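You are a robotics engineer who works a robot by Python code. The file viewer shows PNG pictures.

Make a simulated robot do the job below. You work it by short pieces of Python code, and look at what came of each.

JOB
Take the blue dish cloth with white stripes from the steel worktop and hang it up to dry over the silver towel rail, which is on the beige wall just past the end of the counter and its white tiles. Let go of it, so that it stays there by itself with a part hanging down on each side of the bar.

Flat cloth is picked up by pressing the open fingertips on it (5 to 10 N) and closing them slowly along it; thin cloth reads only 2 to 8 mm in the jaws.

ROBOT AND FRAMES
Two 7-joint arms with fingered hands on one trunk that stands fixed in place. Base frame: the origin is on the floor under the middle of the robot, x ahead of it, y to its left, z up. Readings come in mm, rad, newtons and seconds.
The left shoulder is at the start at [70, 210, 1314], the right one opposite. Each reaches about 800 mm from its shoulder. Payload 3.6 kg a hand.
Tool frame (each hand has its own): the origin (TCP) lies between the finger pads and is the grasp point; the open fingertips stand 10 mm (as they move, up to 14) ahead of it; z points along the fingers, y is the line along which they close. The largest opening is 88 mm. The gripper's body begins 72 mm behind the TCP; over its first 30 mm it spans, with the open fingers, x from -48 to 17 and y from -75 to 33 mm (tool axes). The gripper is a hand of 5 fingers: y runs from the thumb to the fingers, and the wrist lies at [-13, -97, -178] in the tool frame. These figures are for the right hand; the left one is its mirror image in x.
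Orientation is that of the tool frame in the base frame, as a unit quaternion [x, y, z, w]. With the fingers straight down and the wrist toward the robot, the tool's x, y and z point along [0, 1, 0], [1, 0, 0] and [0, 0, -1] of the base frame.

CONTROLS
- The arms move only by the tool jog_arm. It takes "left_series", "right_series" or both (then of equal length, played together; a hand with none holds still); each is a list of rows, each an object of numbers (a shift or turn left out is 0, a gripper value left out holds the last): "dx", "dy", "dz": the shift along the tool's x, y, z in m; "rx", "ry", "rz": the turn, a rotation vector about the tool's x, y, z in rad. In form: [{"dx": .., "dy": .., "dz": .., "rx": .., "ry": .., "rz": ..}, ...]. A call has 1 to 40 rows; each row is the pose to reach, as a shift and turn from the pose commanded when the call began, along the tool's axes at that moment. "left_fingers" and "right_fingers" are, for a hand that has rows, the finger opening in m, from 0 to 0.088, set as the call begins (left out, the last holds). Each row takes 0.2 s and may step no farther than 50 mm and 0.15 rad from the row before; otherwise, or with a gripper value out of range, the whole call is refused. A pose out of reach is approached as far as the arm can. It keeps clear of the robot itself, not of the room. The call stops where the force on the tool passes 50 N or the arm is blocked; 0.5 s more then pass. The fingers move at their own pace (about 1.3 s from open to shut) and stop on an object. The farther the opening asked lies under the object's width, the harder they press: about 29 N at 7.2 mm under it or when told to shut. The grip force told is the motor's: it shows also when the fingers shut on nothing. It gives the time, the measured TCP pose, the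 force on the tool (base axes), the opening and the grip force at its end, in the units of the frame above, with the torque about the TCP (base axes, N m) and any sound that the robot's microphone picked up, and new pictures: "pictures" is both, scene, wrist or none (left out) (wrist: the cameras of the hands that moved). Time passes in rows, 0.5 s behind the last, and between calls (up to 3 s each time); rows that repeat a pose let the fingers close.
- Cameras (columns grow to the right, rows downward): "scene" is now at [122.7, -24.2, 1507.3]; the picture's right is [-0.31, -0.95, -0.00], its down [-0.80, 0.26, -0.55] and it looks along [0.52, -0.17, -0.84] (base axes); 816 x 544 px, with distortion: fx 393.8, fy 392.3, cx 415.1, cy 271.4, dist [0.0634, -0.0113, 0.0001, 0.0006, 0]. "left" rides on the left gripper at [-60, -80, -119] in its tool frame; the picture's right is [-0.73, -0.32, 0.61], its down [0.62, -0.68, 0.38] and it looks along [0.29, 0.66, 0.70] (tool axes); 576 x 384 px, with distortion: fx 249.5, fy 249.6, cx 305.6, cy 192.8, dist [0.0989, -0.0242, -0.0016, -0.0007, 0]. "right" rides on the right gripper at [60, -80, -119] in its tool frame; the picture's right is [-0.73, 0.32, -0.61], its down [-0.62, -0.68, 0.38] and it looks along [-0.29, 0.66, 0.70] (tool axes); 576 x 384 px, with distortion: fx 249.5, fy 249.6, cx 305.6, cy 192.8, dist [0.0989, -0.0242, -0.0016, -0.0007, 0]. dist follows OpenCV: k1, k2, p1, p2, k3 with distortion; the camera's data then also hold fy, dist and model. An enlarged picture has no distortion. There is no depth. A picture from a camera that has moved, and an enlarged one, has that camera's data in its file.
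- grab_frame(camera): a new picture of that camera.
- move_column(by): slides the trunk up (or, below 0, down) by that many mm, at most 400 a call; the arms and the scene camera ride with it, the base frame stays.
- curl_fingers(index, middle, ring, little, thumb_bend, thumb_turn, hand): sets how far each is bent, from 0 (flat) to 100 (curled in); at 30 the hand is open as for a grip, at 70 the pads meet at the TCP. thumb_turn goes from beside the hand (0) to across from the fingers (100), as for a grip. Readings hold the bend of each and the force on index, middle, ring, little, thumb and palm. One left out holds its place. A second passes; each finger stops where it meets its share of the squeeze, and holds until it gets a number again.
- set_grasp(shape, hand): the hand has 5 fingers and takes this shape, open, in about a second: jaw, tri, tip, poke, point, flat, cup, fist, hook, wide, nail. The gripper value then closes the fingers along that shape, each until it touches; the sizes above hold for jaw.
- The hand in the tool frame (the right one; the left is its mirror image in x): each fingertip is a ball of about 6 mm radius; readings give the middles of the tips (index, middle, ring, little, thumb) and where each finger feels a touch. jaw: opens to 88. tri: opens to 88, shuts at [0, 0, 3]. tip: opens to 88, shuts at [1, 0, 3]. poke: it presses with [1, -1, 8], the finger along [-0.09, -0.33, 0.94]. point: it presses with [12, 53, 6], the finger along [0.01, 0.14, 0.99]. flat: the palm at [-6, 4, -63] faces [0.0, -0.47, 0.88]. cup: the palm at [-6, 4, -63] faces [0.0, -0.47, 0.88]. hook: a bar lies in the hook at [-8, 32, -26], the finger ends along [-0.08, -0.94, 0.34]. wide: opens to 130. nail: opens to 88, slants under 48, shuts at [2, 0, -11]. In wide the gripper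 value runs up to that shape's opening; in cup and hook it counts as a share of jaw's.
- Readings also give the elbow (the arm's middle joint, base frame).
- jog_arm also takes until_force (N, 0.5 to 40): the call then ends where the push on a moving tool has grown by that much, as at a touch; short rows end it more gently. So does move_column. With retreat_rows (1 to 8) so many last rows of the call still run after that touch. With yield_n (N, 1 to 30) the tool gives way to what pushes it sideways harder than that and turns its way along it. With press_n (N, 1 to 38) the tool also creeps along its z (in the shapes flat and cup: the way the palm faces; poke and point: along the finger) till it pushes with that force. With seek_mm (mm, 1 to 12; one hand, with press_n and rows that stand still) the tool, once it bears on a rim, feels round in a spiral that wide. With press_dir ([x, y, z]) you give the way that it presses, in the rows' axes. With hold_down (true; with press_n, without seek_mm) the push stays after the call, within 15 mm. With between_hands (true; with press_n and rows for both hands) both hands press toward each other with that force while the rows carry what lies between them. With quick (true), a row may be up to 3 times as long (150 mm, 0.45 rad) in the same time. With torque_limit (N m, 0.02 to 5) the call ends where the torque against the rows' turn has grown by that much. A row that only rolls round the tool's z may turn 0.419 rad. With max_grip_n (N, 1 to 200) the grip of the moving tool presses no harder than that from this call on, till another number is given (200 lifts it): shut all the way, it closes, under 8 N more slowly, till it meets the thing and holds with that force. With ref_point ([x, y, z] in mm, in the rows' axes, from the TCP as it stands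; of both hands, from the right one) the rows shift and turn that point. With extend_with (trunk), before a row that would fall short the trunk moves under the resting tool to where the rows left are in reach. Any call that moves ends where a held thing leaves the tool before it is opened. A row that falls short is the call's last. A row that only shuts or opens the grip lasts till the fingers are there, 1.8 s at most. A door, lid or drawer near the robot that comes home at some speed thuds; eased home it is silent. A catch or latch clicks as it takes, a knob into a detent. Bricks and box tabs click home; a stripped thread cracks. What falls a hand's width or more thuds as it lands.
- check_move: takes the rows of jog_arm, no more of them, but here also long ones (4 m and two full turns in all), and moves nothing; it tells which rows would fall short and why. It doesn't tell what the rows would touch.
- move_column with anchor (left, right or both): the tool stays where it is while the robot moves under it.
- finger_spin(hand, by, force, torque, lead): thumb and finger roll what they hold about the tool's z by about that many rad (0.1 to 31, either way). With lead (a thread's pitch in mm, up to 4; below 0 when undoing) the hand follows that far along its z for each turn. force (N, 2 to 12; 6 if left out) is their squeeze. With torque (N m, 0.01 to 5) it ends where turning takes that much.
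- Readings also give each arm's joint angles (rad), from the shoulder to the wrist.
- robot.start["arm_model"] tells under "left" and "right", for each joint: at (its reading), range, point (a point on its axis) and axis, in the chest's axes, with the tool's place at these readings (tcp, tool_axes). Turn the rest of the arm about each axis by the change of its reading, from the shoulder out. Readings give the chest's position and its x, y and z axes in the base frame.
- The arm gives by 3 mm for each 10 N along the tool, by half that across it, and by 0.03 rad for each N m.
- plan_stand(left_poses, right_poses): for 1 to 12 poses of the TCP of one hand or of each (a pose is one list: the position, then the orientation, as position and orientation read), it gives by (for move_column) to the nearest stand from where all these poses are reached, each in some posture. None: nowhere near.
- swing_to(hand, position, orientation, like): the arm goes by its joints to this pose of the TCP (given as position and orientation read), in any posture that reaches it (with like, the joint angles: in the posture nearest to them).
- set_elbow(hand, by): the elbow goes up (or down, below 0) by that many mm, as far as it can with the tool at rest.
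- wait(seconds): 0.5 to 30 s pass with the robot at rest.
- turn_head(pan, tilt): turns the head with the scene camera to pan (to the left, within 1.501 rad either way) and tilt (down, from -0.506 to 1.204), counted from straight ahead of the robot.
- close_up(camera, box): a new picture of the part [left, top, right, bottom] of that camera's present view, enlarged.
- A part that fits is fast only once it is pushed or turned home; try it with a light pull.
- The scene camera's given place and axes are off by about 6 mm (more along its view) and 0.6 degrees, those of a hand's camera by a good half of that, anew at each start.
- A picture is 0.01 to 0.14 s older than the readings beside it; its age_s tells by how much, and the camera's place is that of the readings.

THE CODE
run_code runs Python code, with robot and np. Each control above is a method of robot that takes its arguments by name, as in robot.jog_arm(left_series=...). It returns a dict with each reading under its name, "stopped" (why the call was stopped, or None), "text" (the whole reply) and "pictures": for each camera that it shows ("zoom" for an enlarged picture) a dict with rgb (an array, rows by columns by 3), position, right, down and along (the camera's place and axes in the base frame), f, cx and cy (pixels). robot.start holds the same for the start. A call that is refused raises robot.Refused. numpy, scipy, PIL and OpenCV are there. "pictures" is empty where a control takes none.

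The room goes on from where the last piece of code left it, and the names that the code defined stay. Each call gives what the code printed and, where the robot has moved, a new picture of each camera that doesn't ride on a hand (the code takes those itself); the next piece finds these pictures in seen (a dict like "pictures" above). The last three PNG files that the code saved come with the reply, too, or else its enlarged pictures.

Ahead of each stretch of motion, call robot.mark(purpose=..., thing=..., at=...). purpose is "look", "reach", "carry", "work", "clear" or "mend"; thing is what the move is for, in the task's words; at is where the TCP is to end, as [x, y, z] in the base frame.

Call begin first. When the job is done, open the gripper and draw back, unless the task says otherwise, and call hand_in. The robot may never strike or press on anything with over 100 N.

Request:
begin()

```text
The code runs in /workdir/runs/start0.
t: 0.0
left_position: [474.4, 25.4, 1374.9]
left_orientation: [0.706, 0.709, -0.001, 0.0]
left_contact_force: [-0.4, -0.1, 0.0]
left_moment: [0.03, 0.03, -0.02]
left_gripper_width: 87.7
left_grasp_force: 0.0
left_shape: jaw
left_bend: [30.0, 30.0, 30.0, 30.0, 30.0, 97.0]
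left_finger forces: [0.0, 0.0, 0.0, 0.0, 0.0, 0.1]
left_fingertips: [[-4.4, 49.4, 2.1], [9.1, 49.4, 2.5], [22.9, 50.1, -0.9], [35.9, 47.7, -15.3], [-0.2, -50.4, 1.0]]
left_joint angles: [2.414, 0.426, -1.782, 1.773, 1.721, -1.41, 1.318]
left_elbow: [268.3, 313.9, 1526.2]
right_position: [349.9, -303.4, 1364.3]
right_orientation: [0.707, 0.707, 0.0, -0.001]
right_contact_force: [0.5, 0.2, 1.0]
right_moment: [0.02, 0.03, 0.04]
right_gripper_width: 87.5
right_grasp_force: 0.0
right_shape: jaw
right_bend: [30.0, 30.0, 30.0, 30.0, 30.0, 97.0]
right_finger forces: [0.0, 0.0, 0.0, 0.0, 0.0, 0.1]
right_fingertips: [[4.7, 48.8, 2.1], [-8.9, 50.4, 2.7], [-23.1, 49.7, -0.4], [-35.8, 48.0, -15.9], [0.3, -50.2, 1.4]]
right_joint angles: [0.45, 1.974, 0.286, 2.251, 1.927, -1.381, 0.744]
right_elbow: [38.0, -489.7, 1442.6]
trunk travel left (down, up): [-850.0, 90.0]
chest position: [2.0, -1.6, 1314.0]
chest axes: [[1.0, 0.0, -0.0018], [0.0, 1.0, 0.001], [0.0018, -0.001, 1.0]]
head pan, tilt: [-0.312, 0.988]
at 0 s; pictures: scene
```

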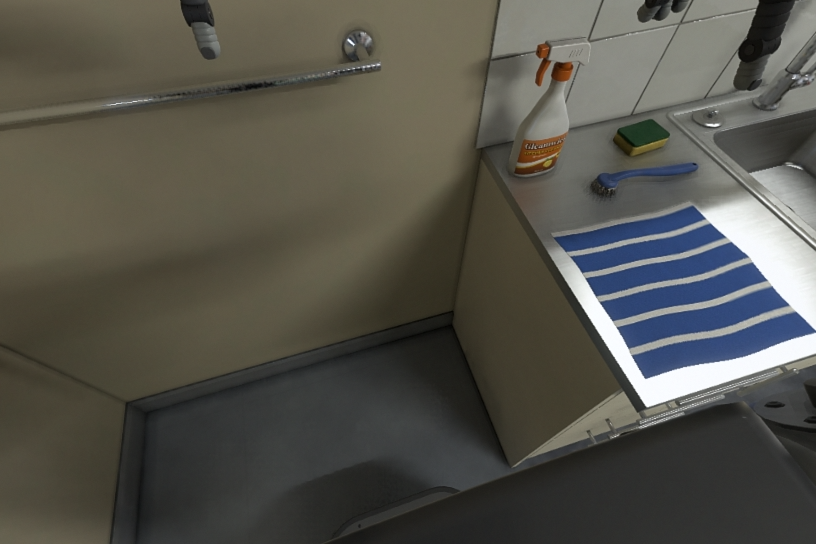

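```python
import numpy as np
from PIL import Image
s=robot.start
print(s.keys())
for k,v in s['pictures']['scene'].items():
    if k!='rgb': print(k,v)
print(s['arm_model'])
Image.fromarray(s['pictures']['scene']['rgb']).resize((1632,1088),Image.LANCZOS).save('s0.png')
z=robot.close_up(camera='scene',box=[520,170,816,420]); Image.fromarray(z['pictures']['zoom']['rgb']).save('z1.png')
print({k:v for k,v in z['pictures']['zoom'].items() if k!='rgb'})
z2=robot.close_up(camera='scene',box=[220,0,420,130]); Image.fromarray(z2['pictures']['zoom']['rgb']).save('z2.png')
```

```text
dict_keys(['stopped', 'text', 't', 'left_position', 'left_orientation', 'left_contact_force', 'left_moment', 'left_gripper_width', 'left_grasp_force', 'left_shape', 'left_bend', 'left_finger forces', 'left_fingertips', 'left_joint angles', 'left_elbow', 'right_position', 'right_orientation', 'right_contact_force', 'right_moment', 'right_gripper_width', 'right_grasp_force', 'right_shape', 'right_bend', 'right_finger forces', 'right_fingertips', 'right_joint angles', 'right_elbow', 'trunk travel left (down, up)', 'chest position', 'chest axes', 'head pan, tilt', 'pictures', 'arm_model'])
position [ 122.7  -24.2 1507.3]
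right [-3.079e-01 -9.514e-01 -4.000e-04]
down [-0.7953  0.2576 -0.5488]
along [ 0.5223 -0.1687 -0.8359]
f 393.8
cx 415.1
cy 271.4
fy 392.3
dist [ 0.0634 -0.0113  0.0001  0.0006  0.    ]
model radial
age_s 0.036
{'left': {'at': [2.41292, 0.42656, -1.78198, 1.77308, 1.72142, -1.41092, 1.3172], 'range': [[-1.15192, 2.96706], [-0.40143, 2.56563], [-2.56563, 2.56563], [0.03491, 2.51327], [-2.86234, 2.86234], [-1.41372, 1.41372], [-3.00197, 3.00197]], 'point': [[67.7, 143.7, 0.1], [67.7, 211.6, 0.0], [123.3, 249.8, 62.6], [265.7, 312.9, 213.4], [312.9, 230.5, 236.0], [371.4, 41.4, 240.7], [404.6, 41.4, 196.8]], 'axis': [[0.0, -1.0, 0.001], [-0.7472, 0.0007, 0.6646], [-0.605, -0.4145, -0.6798], [0.673, 0.1902, -0.7148], [-0.2953, 0.9551, -0.024], [-0.7715, -0.2532, -0.5837], [-0.6034, 0.0001, 0.7975]], 'slides': [False, False, False, False, False, False, False], 'tcp': [468.6, 28.7, 63.1], 'tool_axes': [[-0.0019, 1.0, -0.0015], [1.0, 0.0019, 0.0019], [0.0019, -0.0015, -1.0]]}, 'right': {'at': [0.44995, 1.97362, 0.28658, 2.25182, 1.92615, -1.37986, 0.74421], 'range': [[-1.15192, 2.96706], [-0.40143, 2.56563], [-2.56563, 2.56563], [0.03491, 2.51327], [-2.86234, 2.86234], [-1.41372, 1.41372], [-3.00197, 3.00197]], 'point': [[67.7, -141.0, 0.4], [67.7, -208.9, 0.5], [51.9, -293.6, 33.0], [37.0, -487.8, 128.0], [111.2, -444.5, 174.4], [247.8, -312.7, 230.7], [281.0, -312.8, 186.9]], 'axis': [[0.0, -1.0, 0.001], [-0.8997, -0.0004, -0.4366], [-0.1712, -0.9196, 0.3537], [-0.6395, 0.3768, 0.6701], [0.6901, 0.6655, 0.2843], [0.5401, -0.7351, 0.4097], [0.6039, -0.0005, -0.7971]], 'slides': [False, False, False, False, False, False, False], 'tcp': [345.1, -300.2, 53.2], 'tool_axes': [[-0.0002, 1.0, -0.0008], [1.0, 0.0002, 0.0026], [0.0026, -0.0008, -1.0]]}}
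{'position': array([ 122.7,  -24.2, 1507.3]), 'right': array([-3.079e-01, -9.514e-01, -4.000e-04]), 'down': array([-0.7953,  0.2576, -0.5488]), 'along': array([ 0.5223, -0.1687, -0.8359]), 'f': 860.1, 'cx': -67.7, 'cy': 220.2, 'age_s': 0.036}
at 0 s; pictures: s0.png, z1.png, z2.png
```

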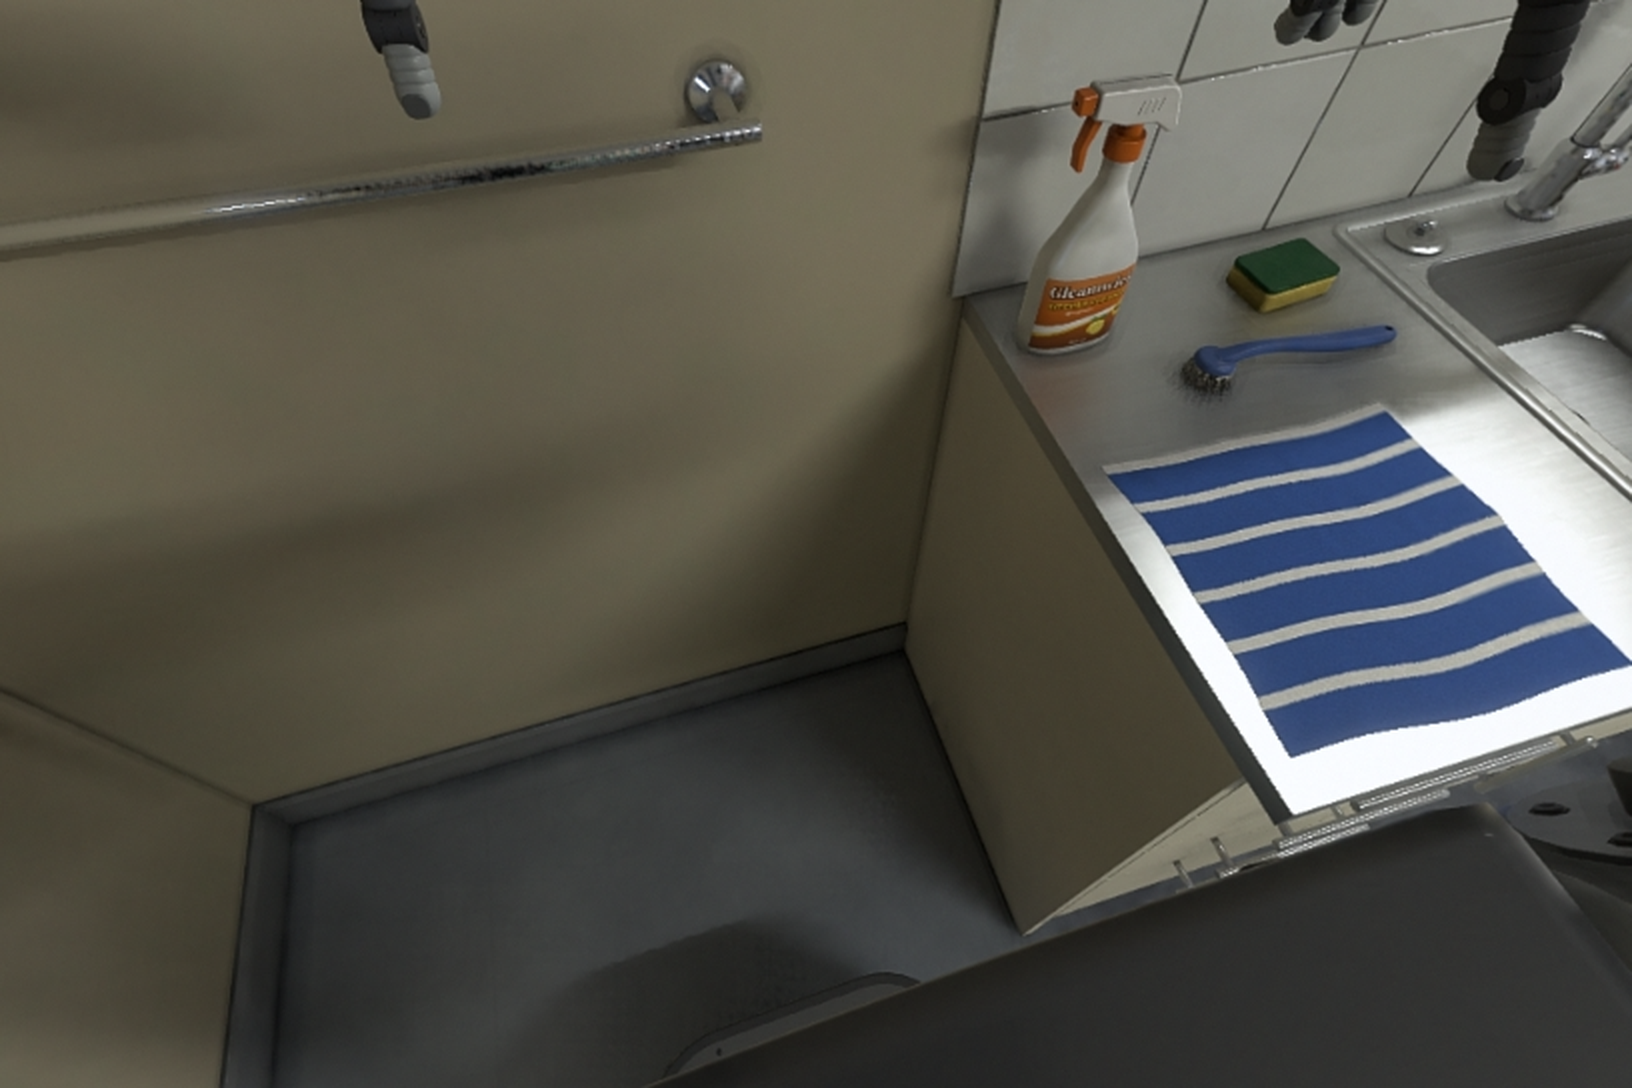

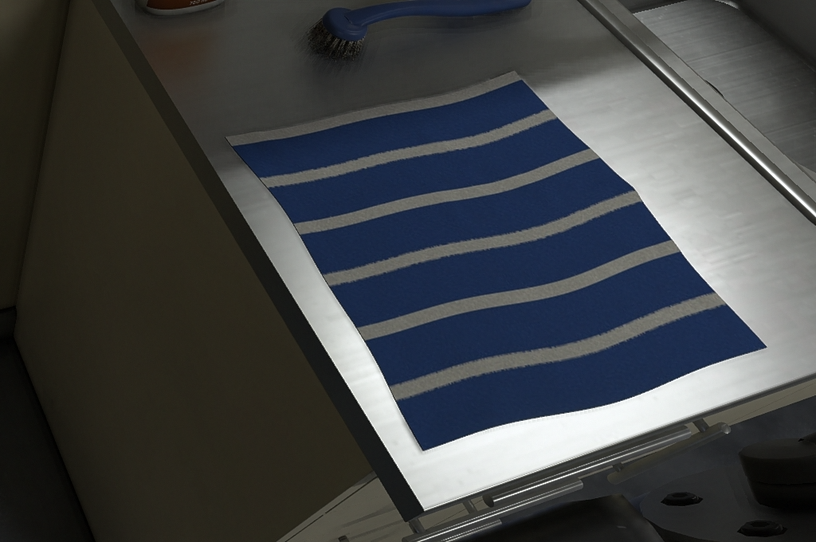

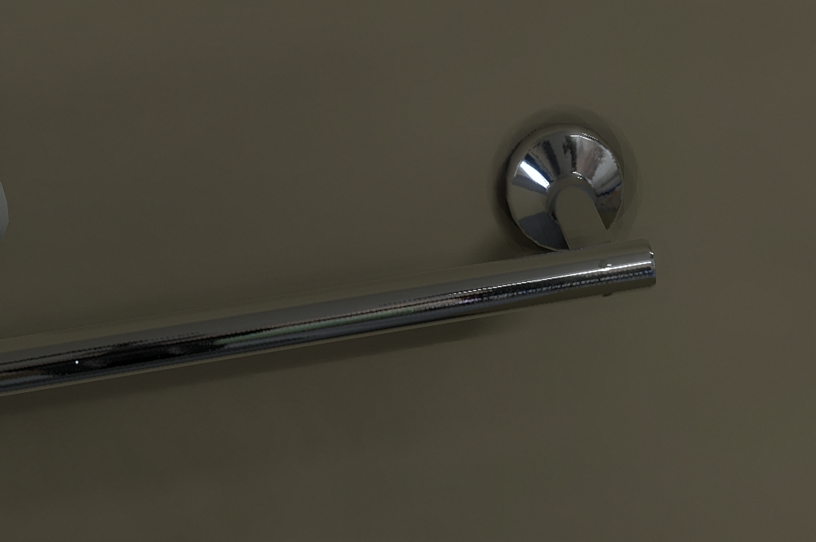

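```python
L0=robot.grab_frame(camera='left')['pictures']['left']
R0=robot.grab_frame(camera='right')['pictures']['right']
S0=s['pictures']['scene']
for n,p in (('L0',L0),('R0',R0)):
    print(n,{k:v for k,v in p.items() if k!='rgb'})
    Image.fromarray(p['rgb']).resize((1152,768),Image.LANCZOS).save(n+'.png')
```

```text
L0 {'position': array([ 393.3,  -35.6, 1494.7]), 'right': array([-0.3217, -0.7251, -0.6088]), 'down': array([-0.6827,  0.6232, -0.3815]), 'along': array([ 0.656 ,  0.2929, -0.6955]), 'f': 249.5, 'cx': 305.6, 'cy': 192.8, 'fy': 249.6, 'dist': array([ 0.0989, -0.0242, -0.0016, -0.0007,  0.    ]), 'model': 'radial', 'age_s': 0.026}
R0 {'position': array([ 270. , -243.6, 1485.1]), 'right': array([ 0.3237, -0.7269,  0.6057]), 'down': array([-0.681 , -0.6234, -0.3842]), 'along': array([ 0.6569, -0.2881, -0.6967]), 'f': 249.5, 'cx': 305.6, 'cy': 192.8, 'fy': 249.6, 'dist': array([ 0.0989, -0.0242, -0.0016, -0.0007,  0.    ]), 'model': 'radial', 'age_s': 0.025}
at 0 s; pictures: L0.png, R0.png
```

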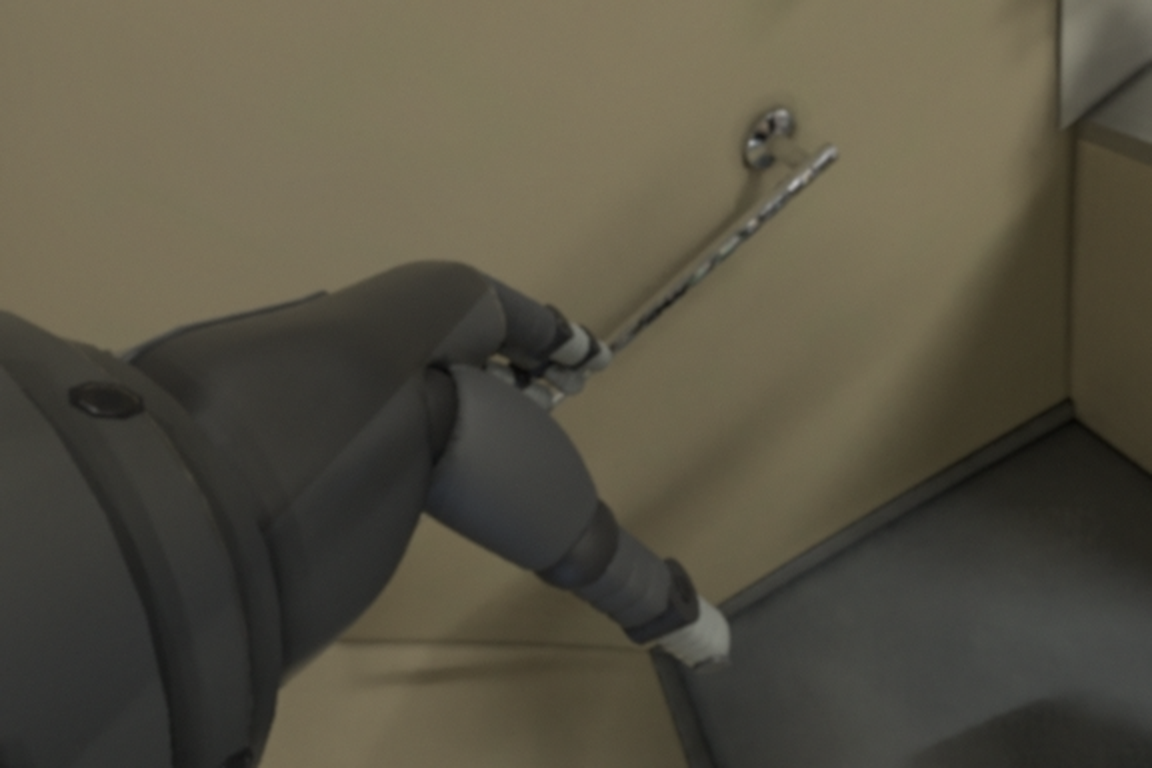

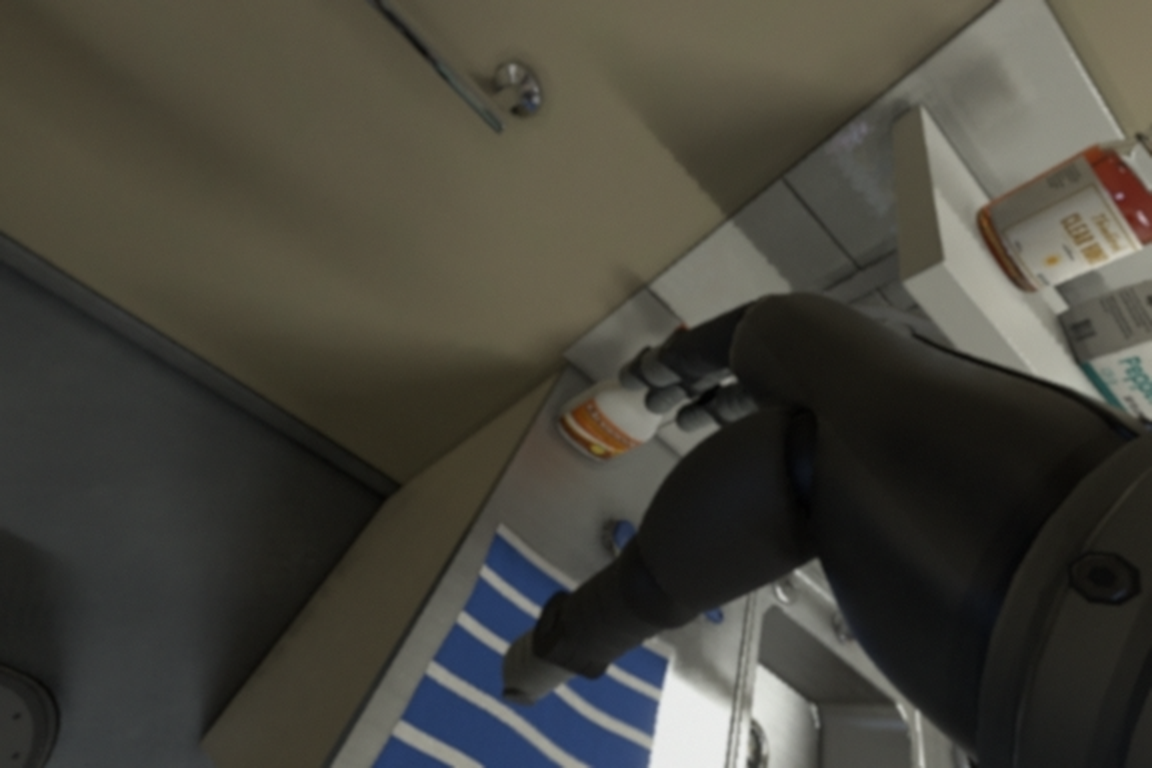

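```python
import cv2
from scipy.spatial.transform import Rotation as Rot
def ray(p,u,v):
    K=np.array([[p['f'],0,p['cx']],[0,p.get('fy',p['f']),p['cy']],[0,0,1.]])
    d=np.array(p.get('dist',np.zeros(5)),float)
    xy=cv2.undistortPointsIter(np.array([[[u,v]]],float),K,d,None,None,(3,100,1e-9))[0,0]
    r=xy[0]*np.array(p['right'])+xy[1]*np.array(p['down'])+np.array(p['along'])
    return np.array(p['position'],float), r/np.linalg.norm(r)
def proj(p,X):
    X=np.atleast_2d(np.array(X,float))-np.array(p['position'])
    c=np.stack([X@np.array(p['right']),X@np.array(p['down']),X@np.array(p['along'])],1)
    K=np.array([[p['f'],0,p['cx']],[0,p.get('fy',p['f']),p['cy']],[0,0,1.]])
    d=np.array(p.get('dist',np.zeros(5)),float)
    return cv2.projectPoints(c,np.zeros(3),np.zeros(3),K,d)[0][:,0]
def tri(obs):
    A=np.zeros((3,3));b=np.zeros(3);rs=[]
    for p,u,v in obs:
        o,d=ray(p,u,v);M=np.eye(3)-np.outer(d,d);A+=M;b+=M@o;rs.append((o,M))
    X=np.linalg.solve(A,b)
    return X.round(1),[round(float(np.linalg.norm(M@(X-o))),1) for o,M in rs]
def onp(p,u,v,ax,val):
    o,d=ray(p,u,v);return (o+d*(val-o[ax])/d[ax]).round(1)
h=lambda a:(a-0.5)/2
def ob(p,u,v): return (p,h(u),h(v))
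print('rail end',tri([ob(S0,762,130),ob(L0,835,150),ob(R0,499,130)]))
print('rosette',tri([ob(S0,716,91),ob(L0,768,138),ob(R0,517,88)]))
print('tile corner',tri([ob(S0,953,297),ob(L0,1062,129),ob(R0,563,356)]))
print('cloth far left',tri([ob(S0,1104,467),ob(R0,501,524)]))
print('cloth far right',tri([ob(S0,1381,404),ob(R0,673,648)]))
print('floor corner',tri([ob(S0,906,650),ob(L0,1075,420),ob(R0,385,498)]))
print('floor corner L',tri([ob(S0,293,826),ob(L0,680,655)]))
print('floor L',onp(S0,h(293),h(826),2,0),onp(S0,h(906),h(650),2,0),onp(S0,h(1025),h(935),2,0))
```

```text
rail end (array([ 726.3, -158.5, 1169.6]), [8.2, 7.1, 4.6])
rosette (array([ 796.4, -138.8, 1169.7]), [10.2, 6.7, 5.3])
tile corner (array([ 809.1, -394.9,  887.3]), [8.7, 6.2, 6.1])
cloth far left (array([ 523.9, -440. ,  879. ]), [5.7, 5.7])
cloth far right (array([ 538.4, -799.7,  833.8]), [7.9, 7.9])
floor corner (array([ 791.6, -401.4,  -42.2]), [13.9, 6.7, 11.6])
floor corner L (array([788.2, 786.4, -21.3]), [8.7, 8.7])
floor L [780.6 784.8  -0. ] [ 760.1 -395.9    0. ] [ 201.7 -396.2    0. ]
at 0 s; pictures: none, as the robot has not moved
```

```python
def zoom(cam,box,name,gain=1.0):
    p=robot.close_up(camera=cam,box=box)['pictures']['zoom']
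    Image.fromarray(np.clip(p['rgb']*float(gain),0,255).astype(np.uint8)).save(name+'.png'); return p
Zs_rail=z2['pictures']['zoom']; Zs_cloth=z['pictures']['zoom']
ZL1=zoom('left',[340,30,460,110],'a')
ZR1=zoom('right',[180,0,300,80],'b')
ZR2=zoom('right',[170,160,410,384],'c')
for p in (ZL1,ZR1,ZR2): print(p['rgb'].shape,p['f'],p['cx'],p['cy'])
for zt in (870,880,890,900):
    print(zt,[onp(Zs_cloth,u,v,2,zt)[:2].tolist() for u,v in ((226,137),(516,71),(766,347),(423,450),(424,511))])
```

```text
(384, 576, 3) 1242.1 -164.3 779.3
(384, 576, 3) 1244.6 602.1 919.7
(384, 576, 3) 443.8 313.8 58.1
870 [[524.9, -446.2], [510.9, -763.1], [196.8, -755.8], [209.7, -441.0], [171.0, -414.4]]
880 [[518.6, -439.6], [504.8, -751.5], [195.6, -744.3], [208.3, -434.4], [170.2, -408.3]]
890 [[512.3, -433.0], [498.7, -739.9], [194.4, -732.8], [207.0, -427.9], [169.5, -402.1]]
900 [[505.9, -426.4], [492.6, -728.3], [193.3, -721.4], [205.6, -421.3], [168.7, -396.0]]
at 0 s; pictures: a.png, b.png, c.png
```

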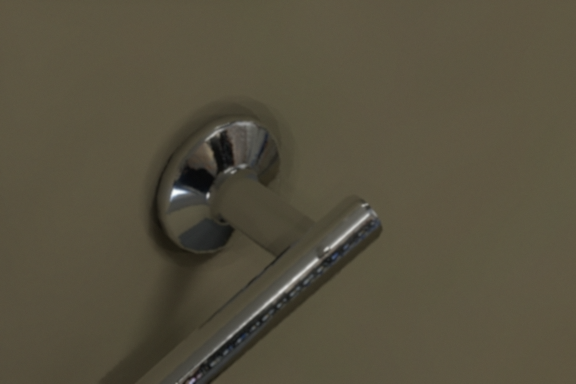

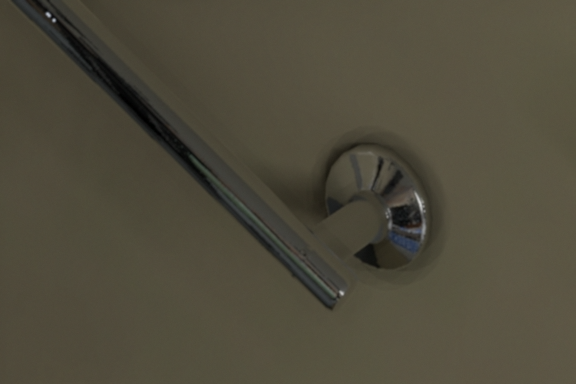

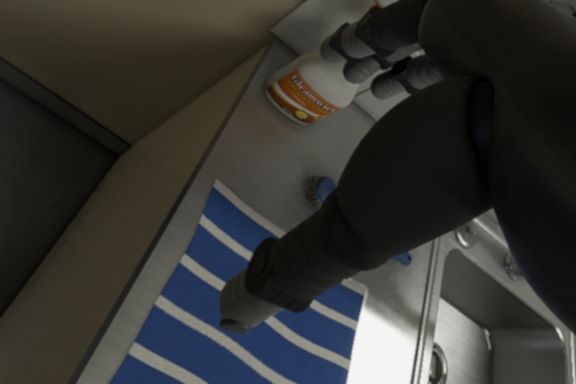

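```python
from scipy.optimize import least_squares
def corr(p,w):
    # w: rot (cam axes), trans (cam axes)
    M=np.stack([p['right'],p['down'],p['along']],1).astype(float)
    U,_,Vt=np.linalg.svd(M);M=U@Vt
    q=dict(p);M2=M@Rot.from_rotvec(w[:3]).as_matrix()
    q['right'],q['down'],q['along']=M2.T;q['position']=np.array(p['position'])+M@w[3:6];return q
# unknown: wall x, bar x, bar z, bar end y, post y, top z, tile y, tile x, cab y, cloth pts, left wall y, cab front x
names=dict(wx=790,bx=726,bz=1170,ey=-158,py=-139,tz=890,ty=-395,tx=785,cy=-400,c1x=512,c1y=-433,c2x=500,c2y=-740,ly=790,fx=200,sx=775,sy=780,sz=70,ky=-400,kx=170,c3x=207,c3y=-428)
N=list(names)
def model(g):
    pts=[
     ([g['bx'],g['ey'],g['bz']],[('s',Zs_rail,653,262,3),('l',ZL1,369,212,2.5),('r',ZR1,347,294,3)]),
     ([g['wx']-2,g['py'],g['bz']],[('s',Zs_rail,564,187,3),('l',ZL1,218,186,2.5),('r',ZR1,378,206,2.5)]),
     ([g['tx'],g['ty'],g['tz']],[('s',S0,h(953),h(297),1),('l',L0,h(1062),h(129),1),('r',ZR2,271,31,1.5)]),
     ([g['c1x'],g['c1y'],g['tz']+3],[('s',Zs_cloth,226,137,1.5),('r',ZR2,216,179,1.5)]),
     ([g['c2x'],g['c2y'],g['tz']+3],[('s',Zs_cloth,516,71,1.5),('r',ZR2,367,287,2)]),
     ([g['sx'],g['cy'],0],[('s',S0,h(906),h(650),1.5),('l',L0,h(1075),h(420),1.5)]),
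     ([g['sx'],g['sy'],0],[('s',S0,h(293),h(826),2),('l',L0,h(680),h(655),2)]),
     ([g['wx'],g['ly'],g['sz']],[('s',S0,h(251),h(806),1.5),('l',L0,h(648),h(648),1.5)]),
     ([g['wx'],g['cy'],g['sz']],[('s',S0,h(907),h(622),1.5),('l',L0,h(1071),h(397),1.5),('r',ZR2,131,145,2)]),
     ([g['fx'],g['cy'],0],[('s',S0,h(1025),h(935),2)]),
     ([g['kx'],g['ky'],g['tz']],[('s',Zs_cloth,424,511,1.5)]),
    ]
    lines=[ # point on line, dir, obs
     ([g['bx'],0,g['bz']],[0,1,0],[('s',S0,0,h(240),1),('s',S0,h(400),h(186),1),('s',Zs_rail,0,367,3),('l',L0,h(620),h(347),1),('l',ZL1,170,383,3),('r',ZR1,35,0,3)]),
     ([0,g['ky'],g['tz']],[1,0,0],[('s',Zs_cloth,131,0,2),('s',S0,h(972),h(305),1)]),
     ([g['wx'],g['ly'],0],[0,0,1],[('s',S0,0,h(688),1.5),('l',L0,h(345),h(640),1.5)]),
     ([g['tx'],g['ty'],0],[0,0,1],[('s',S0,h(1001),0,1),('l',L0,h(1060),0,1.5),('r',R0,h(1000),h(2),1.5)]),
    ]
    return pts,lines
def res(x):
    W={'s':x[0:6],'l':x[6:12],'r':x[12:18]};g=dict(zip(N,x[18:]))
    r=list(W['s']/[.007,.007,.007,4,4,6])+list(W['l']/[.005,.005,.005,2.5,2.5,3.5])+list(W['r']/[.005,.005,.005,2.5,2.5,3.5])
    pts,lines=model(g)
    for X,o in pts:
        for c,p,u,v,sg in o: r+=list((proj(corr(p,W[c]),X)[0]-[u,v])/sg)
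    for X,d,o in lines:
        for c,p,u,v,sg in o:
            oo,dd=ray(corr(p,W[c]),u,v);n=np.cross(np.array(X)-oo,d);n/=np.linalg.norm(n);r.append(n@dd*p['f']/sg)
    r.append((g['wx']-g['tx']-8)/4)
    return np.array(r)
x0=np.r_[np.zeros(18),[names[k] for k in N]]
f=least_squares(res,x0,loss='soft_l1',x_scale=np.r_[np.tile([.01]*3+[5]*3,3),np.ones(len(N))*5])
cov=np.linalg.pinv(f.jac.T@f.jac)
print(f.x[:18].reshape(3,6).round(4));print({k:(round(v,1),round(e,1)) for k,v,e in zip(N,f.x[18:],np.sqrt(np.diag(cov))[18:])})
print(f.fun.round(1))
W={'s':f.x[0:6],'l':f.x[6:12],'r':f.x[12:18]};G=dict(zip(N,f.x[18:]))
Rc=corr(R0,W['r']);b=onp(Rc,h(922),h(105),0,G['tx']);print('shelf back',b,'front',onp(Rc,h(945),h(262),1,b[1]),onp(Rc,h(900),h(280),1,b[1]))
print([onp(corr(Zs_cloth,W['s']),u,v,2,G['tz']+3).tolist() for u,v in ((226,137),(516,71),(766,347),(423,450))])
print('rail at picture edge',onp(corr(S0,W['s']),0,h(240),0,G['bx']))
```

```text
[[ 8.9000e-03 -5.3000e-03 -1.1000e-02  1.6130e+00 -4.0266e+00 -3.3715e+00]
 [-3.7000e-03 -4.0000e-04 -1.0000e-03 -5.3430e-01  1.3608e+00 -6.5240e-01]
 [-1.6000e-03  1.0000e-03  2.0000e-03 -3.1070e-01  2.8960e-01  2.7407e+00]]
{'wx': (np.float64(803.5), np.float64(7.0)), 'bx': (np.float64(736.4), np.float64(6.2)), 'bz': (np.float64(1169.2), np.float64(4.8)), 'ey': (np.float64(-159.0), np.float64(2.7)), 'py': (np.float64(-138.6), np.float64(2.7)), 'tz': (np.float64(905.3), np.float64(8.4)), 'ty': (np.float64(-386.1), np.float64(4.7)), 'tx': (np.float64(799.7), np.float64(7.7)), 'cy': (np.float64(-398.6), np.float64(5.9)), 'c1x': (np.float64(517.4), np.float64(4.9)), 'c1y': (np.float64(-427.5), np.float64(4.9)), 'c2x': (np.float64(509.0), np.float64(5.2)), 'c2y': (np.float64(-731.6), np.float64(8.8)), 'ly': (np.float64(803.9), np.float64(13.1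)), 'fx': (np.float64(219.8), np.float64(9.1)), 'sx': (np.float64(783.8), np.float64(7.1)), 'sy': (np.float64(785.3), np.float64(9.8)), 'sz': (np.float64(94.8), np.float64(18.1)), 'ky': (np.float64(-401.6), np.float64(4.7)), 'kx': (np.float64(179.2), np.float64(3.9)), 'c3x': (np.float64(234.4), np.float64(0.0)), 'c3y': (np.float64(-575.4), np.float64(0.0))}
[ 1.3 -0.8 -1.6  0.4 -1.  -0.6 -0.7 -0.1 -0.2 -0.2  0.5 -0.2 -0.3  0.2
  0.4 -0.1  0.1  0.8 -0.1  0.1 -0.1  0.  -0.3  0.8 -0.1 -0.1 -0.2 -0.1
  0.   0.2  0.2  0.1  0.1  0.3 -0.2 -0.8  0.2  0.1 -0.1 -0.3 -0.1 -0.3
 -0.2  0.6 -0.2 -0.1  1.  -0.7  0.4  0.3 -1.4 -0.1  0.4 -0.2  0.6  0.6
 -0.4 -0.5 -0.6 -0.2  0.5 -0.  -0.9  0.3  0.4 -0.2 -0.6 -0.6  0.6 -2.3
  1.2 -1.1  8.2 -0.1  0.8  0.8 -0.6 -0.6  0.5 -1.1]
shelf back [ 799.7 -413.7 1424.4] front [ 556.5 -413.7 1422.7] [ 561.7 -413.7 1400.1]
[[517.5, -427.3, 908.3], [508.6, -731.5, 908.3], [207.5, -725.4, 908.3], [216.0, -424.3, 908.3]]
rail at picture edge [ 736.4  356.5 1167.7]
at 0 s; pictures: none, as the robot has not moved
```

```python
from scipy.spatial.transform import Slerp
from scipy.interpolate import CubicSpline, PchipInterpolator
Rd=Rot.from_matrix(np.array([[0,1,0],[1,0,0],[0,0,-1.]]).T)
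def ori(tilt=0,yaw=0,roll=0):
    # tilt: fingers swing forward (deg); yaw about base z
    return Rot.from_euler('z',yaw,degrees=True)*Rot.from_euler('x',roll,degrees=True)*Rot.from_euler('y',-tilt,degrees=True)*Rd
last=dict(s)
def pose(hand): return np.array(last[hand+'_position'],float),Rot.from_quat(last[hand+'_orientation'])
def path(p0,r0,wps,n,ease=True):
    P=np.array([p0]+[w[0] for w in wps],float);Rs=Rot.concatenate([r0]+[w[1] for w in wps])
    d=np.maximum(np.linalg.norm(np.diff(P,axis=0),axis=1),[ (Rs[i].inv()*Rs[i+1]).magnitude()*330 for i in range(len(P)-1)])+1e-6
    t=np.r_[0,np.cumsum(d)];t/=t[-1]
    sp=PchipInterpolator(t,P) if len(P)>2 else (lambda u:P[0]+np.outer(u,P[1]-P[0]))
    rv=(Rs*r0.inv()).as_rotvec()
    sr=PchipInterpolator(t,rv) if len(P)>2 else (lambda u:np.outer(u,rv[1]))
    u=np.arange(1,n+1)/n
    if ease:
        a=0.2;vm=1/(1-a);u=np.where(u<a,vm*u*u/(2*a),np.where(u>1-a,1-vm*(1-u)**2/(2*a),vm*(u-a/2)))
    return [(p,Rot.from_rotvec(r)*r0) for p,r in zip(sp(u),sr(u))]
def rows(p0,r0,ps):
    out=[]
    for p,r in ps:
        d=r0.inv().apply(p-p0)/1000;w=(r0.inv()*r).as_rotvec()
        out.append(dict(zip(('dx','dy','dz','rx','ry','rz'),map(float,np.r_[d,w]))))
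    return out
def series(hand,wps,n,ease=True):
    p0,r0=pose(hand);ps=path(p0,r0,wps,n,ease)
    pp=np.array([p0]+[a for a,b in ps]);rr=[r0]+[b for a,b in ps]
    print(hand,'max step',np.linalg.norm(np.diff(pp,axis=0),axis=1).max().round(1),round(max((rr[i].inv()*rr[i+1]).magnitude() for i in range(n)),3))
    return rows(p0,r0,ps)
def handcam(hand,p,r):
    sg=1 if hand=='left' else -1
    q=dict(L0);q['position']=np.array(p)+r.apply([-60*sg,-80,-119])
    q['right']=r.apply([-0.73,-0.32*sg,0.61*sg]);q['down']=r.apply([0.62*sg,-0.68,0.38]);q['along']=r.apply([0.29*sg,0.66,0.70]);return q
Zc=corr(Zs_cloth,W['s'])
print('far edge',[onp(Zc,u,v,2,908).tolist() for u,v in ((300,126),(340,117),(378,107),(420,99),(460,90))])
for pl,tl,yw in (((520,360,1300),30,-25),((520,360,1300),35,-35),((520,380,1280),40,-35)):
    c=handcam('left',pl,ori(tl,yw));print(pl,tl,yw,c['position'].round(),proj(c,[[736,50,1169],[736,200,1169],[736,-100,1169],[770,50,1430],[770,50,1000],[770,200,1000]]).round().tolist())
ls=series('left',[((520,370,1290),ori(35,-30))],14)
rs=series('right',[((458,-577,975),ori())],14)
print(robot.check_move(left_series=ls,right_series=rs)['text'])
for t in (45,60,75):
  print(t,robot.plan_stand(right_poses=[[770,50,1450]+ori(t,0).as_quat().tolist(),[770,50,1250]+ori(t,0).as_quat().tolist(),[680,50,1170]+ori(t,0).as_quat().tolist(),[458,-577,912]+ori().as_quat().tolist()])['text'])
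```

```text
far edge [[509.4, -498.2, 908.0], [508.0, -539.0, 908.0], [508.2, -579.4, 908.0], [505.2, -622.6, 908.0], [503.8, -665.3, 908.0]]
(520, 360, 1300) 30 -25 [ 378.  360. 1363.] [[448.0, 114.0], [390.0, 179.0], [506.0, 51.0], [340.0, -14.0], [481.0, 181.0], [433.0, 238.0]]
(520, 360, 1300) 35 -35 [ 376.  388. 1352.] [[423.0, 149.0], [377.0, 207.0], [463.0, 99.0], [322.0, 45.0], [459.0, 212.0], [422.0, 268.0]]
(520, 380, 1280) 40 -35 [ 373.  410. 1320.] [[435.0, 148.0], [386.0, 203.0], [477.0, 100.0], [334.0, 47.0], [474.0, 214.0], [434.0, 270.0]]
left max step 31.9 0.072
right max step 43.6 0.0
every row is in reach
left fingertips at the last pose, as now bent (base frame): [[552.0, 347.0, 1318.0], [560.0, 358.0, 1318.0], [566.0, 371.0, 1320.0], [563.0, 388.0, 1332.0], [484.0, 392.0, 1262.0]]
right fingertips at the last pose, as now bent (base frame): [[506.0, -571.0, 975.0], [507.0, -585.0, 974.0], [507.0, -599.0, 977.0], [505.0, -612.0, 993.0], [407.0, -576.0, 976.0]]
45 by: None
60 by: None
75 by: None
at 0 s; pictures: scene
```

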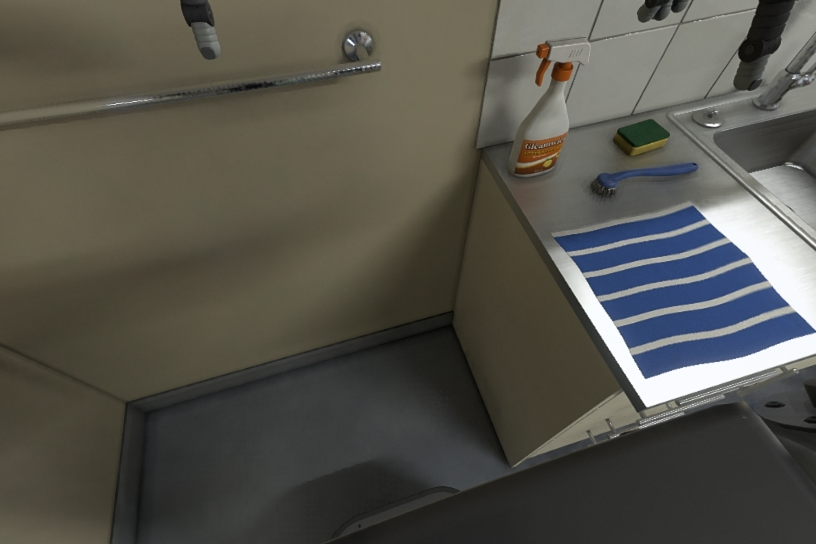

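```python
def ps_(lst): return robot.plan_stand(right_poses=[list(map(float,p))+r.as_quat().tolist() for p,r in lst])['text'].replace('\n',' ')
print('pick',ps_([([458,-577,912],ori())]))
for t,yw in ((30,0),(45,0),(60,0),(75,0),(60,15),(45,15)):
    print(t,yw,[ps_([(p,ori(t,yw))]) for p in ([770,40,1450],[770,40,1250],[680,40,1170])])
```

```text
pick by: -200.0
30 0 ['by: None', 'by: None', 'by: 0.0']
45 0 ['by: None', 'by: 0.0', 'by: -100.0']
60 0 ['by: 0.0', 'by: 0.0', 'by: -100.0']
75 0 ['by: None', 'by: -100.0', 'by: -100.0']
60 15 ['by: 0.0', 'by: 0.0', 'by: 0.0']
45 15 ['by: None', 'by: 0.0', 'by: 0.0']
at 0 s; pictures: scene
```

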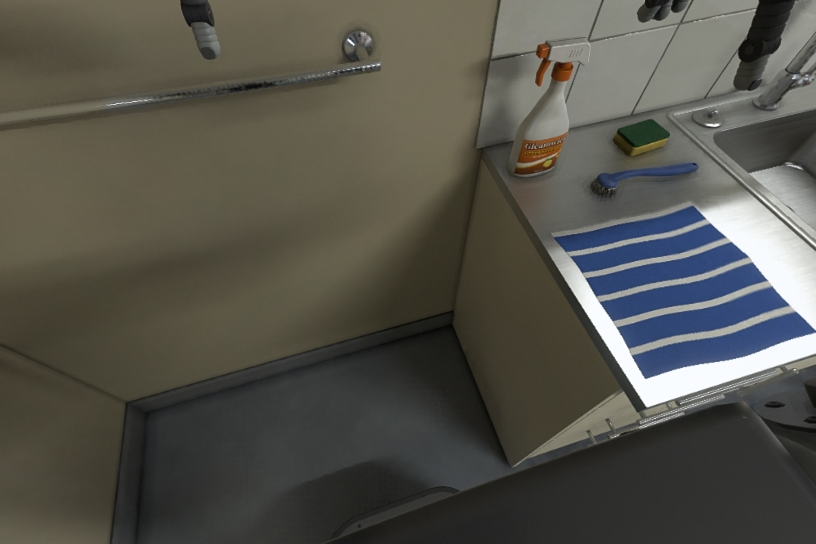

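```python
def chk(hand,wps):
    p0,r0=pose(hand)
    return robot.check_move(**{hand+'_series':rows(p0,r0,[(np.array(p,float),r) for p,r in wps])})['text']
print(chk('right',[((458,-577,z_),ori()) for z_ in (975,930,910,890,870,850,830)]))
print(chk('right',[((458,-577,912),ori()),((400,-540,1100),ori(10)),((430,-350,1300),ori(35,5)),((550,0,1440),ori(60,5)),((740,40,1450),ori(60,5)),((780,40,1450),ori(60,0)),((780,40,1250),ori(60,0)),((680,40,1170),ori(60,0)),((670,40,1120),ori(60,0))]))
am=s['arm_model']['right'];pt=np.array(am['point']);print(np.linalg.norm(pt[3]-pt[1]),np.linalg.norm(pt[5]-pt[3]))
print(np.linalg.norm(np.array([458-97,-577-13,912+178])-[70,-210,1314]))
```

```text
every row is in reach
right fingertips at the last pose, as now bent (base frame): [[507.0, -571.0, 830.0], [508.0, -585.0, 829.0], [508.0, -599.0, 832.0], [505.0, -612.0, 848.0], [408.0, -576.0, 831.0]]
right hand would fall short: row 4, 5, 6, 7, 8, 9 (row 4: joint 2, 4, 5 at its end (1 is at the shoulder); short by 340.0 mm and 0.384 rad; another posture of the arm reaches the last pose; with extend_with the robot looks for a place from which the rows are in reach)
right fingertips at the last pose, as now bent (base frame): [[695.0, 47.0, 1163.0], [696.0, 33.0, 1164.0], [694.0, 19.0, 1165.0], [679.0, 6.0, 1171.0], [645.0, 41.0, 1078.0]]
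308.19466251056326 292.6498590466088
528.447726837764
at 0 s; pictures: scene
```

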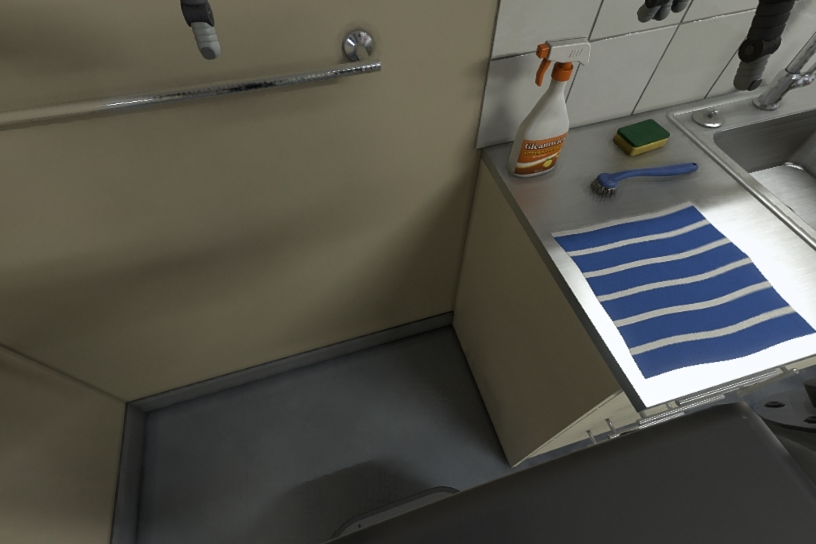

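```python
CH=np.array(s['chest position']);CA=np.array(s['chest axes']).T
def fk(q,hand='right',ch=None):
    am=s['arm_model'][hand];R=np.eye(3);t=np.zeros(3);pts=[]
    for i in range(7):
        a=np.array(am['axis'][i]);a=a/np.linalg.norm(a);p=np.array(am['point'][i])
        pts.append(R@p+t)
        Ri=Rot.from_rotvec(a*(q[i]-am['at'][i])).as_matrix()
        t=R@(p-Ri@p)+t;R=R@Ri
    c=CH if ch is None else ch
    return CA@(R@np.array(am['tcp'])+t)+c,Rot.from_matrix(CA@R@np.array(am['tool_axes']).T),np.array(pts)@CA.T+c
rg=np.array(s['arm_model']['right']['range'])
def ik(p,r,q0,hand='right',w=3,ez=None):
    def e(q):
        P,R_,pts=fk(q,hand);out=np.r_[P-p,(R_*r.inv()).as_rotvec()*300,(q-q0)*w]
        return out if ez is None else np.r_[out,(pts[3][2]-ez)*0.3]
    o=least_squares(e,np.clip(q0,rg[:,0]+.011,rg[:,1]-.011),bounds=(rg[:,0]+.01,rg[:,1]-.01))
    return o.x,np.linalg.norm(o.fun[:6]),fk(o.x,hand)[2][3]
q=np.array(s['right_joint angles']);print(fk(q)[0])
def trace(wps,q,n=30,every=2):
    p0,r0,_=fk(q)
    for i,(p,r) in enumerate(path(p0,r0,wps,n,False)):
        q,e,el=ik(p,r,q)
        if i%every==every-1: print(p.round(),q.round(2),round(e,1),el.round())
    return q
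q1=trace([((458,-577,912),ori())],q,10,5)
print()
q2=trace([((400,-540,1100),ori(5)),((450,-350,1280),ori(25,10)),((600,-50,1430),ori(50,10)),((775,40,1450),ori(60,5))],q1,24)
print()
q3=trace([((775,40,1250),ori(55,5)),((680,40,1170),ori(55,5))],q2,10)
```

```text
[ 347.06476825 -302.10653751 1366.22193521]
[ 403. -440. 1139.] [ 0.69  1.93 -0.88  2.14  1.45 -0.68  0.45] 0.0 [  28. -505. 1393.]
[ 458. -577.  912.] [ 0.47  1.35 -0.99  1.19  1.91 -0.42 -0.5 ] 0.1 [ 125. -505. 1240.]

[ 421. -568.  999.] [ 0.45  1.68 -1.03  1.55  1.96 -0.35 -0.35] 0.0 [  80. -518. 1328.]
[ 401. -548. 1077.] [ 0.49  1.92 -1.03  1.79  2.01 -0.32 -0.27] 0.0 [  44. -507. 1393.]
[ 404. -514. 1145.] [ 0.52  2.07 -0.95  1.95  2.02 -0.32 -0.18] 0.0 [  21. -491. 1432.]
[ 419. -452. 1206.] [ 0.51  2.18 -0.8   2.12  2.01 -0.25 -0.06] 0.0 [  10. -474. 1462.]
[ 441. -379. 1260.] [ 0.32  2.36 -0.57  2.25  2.06 -0.02  0.08] 0.0 [  27. -437. 1519.]
[ 463. -310. 1306.] [ 0.19  2.56 -0.35  2.34  2.59  0.19 -0.2 ] 0.2 [  49. -388. 1565.]
[ 491. -235. 1349.] [ 0.1   2.56 -0.11  2.33  2.85  0.3  -0.35] 25.4 [  72. -383. 1570.]
[ 526. -158. 1388.] [-0.05  2.56  0.11  2.24  2.85  0.41 -0.31] 60.6 [ 112. -378. 1570.]
[ 567.  -89. 1417.] [-0.28  2.56  0.34  2.1   2.85  0.51 -0.36] 91.6 [ 168. -372. 1558.]
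[ 616.  -36. 1434.] [-0.6   2.56  0.63  1.91  2.85  0.63 -0.53] 111.0 [ 239. -366. 1520.]
[ 688.    7. 1445.] [-1.14  2.56  1.19  1.68  2.85  0.78 -1.01] 118.9 [ 320. -358. 1417.]
[ 775.   40. 1450.] [-1.14  2.56  1.21  1.57  2.85  0.67 -1.01] 159.4 [ 320. -357. 1417.]

[ 753.  -16. 1367.] [-1.14  2.56  1.09  1.6   2.85  0.7  -0.94] 81.8 [ 321. -359. 1414.]
[ 771.   22. 1311.] [-1.14  2.56  1.01  1.66  2.85  0.73 -0.88] 138.4 [ 321. -360. 1412.]
[ 775.   40. 1259.] [-1.14  2.56  0.94  1.7   2.85  0.75 -0.84] 167.5 [ 321. -361. 1410.]
[ 751.   40. 1212.] [-1.14  2.56  0.88  1.78  2.85  0.82 -0.82] 167.1 [ 321. -361. 1409.]
[ 680.   40. 1170.] [-1.14  2.56  0.81  1.95  2.85  0.99 -0.82] 151.8 [ 321. -363. 1407.]
at 0 s; pictures: none, as the robot has not moved
```

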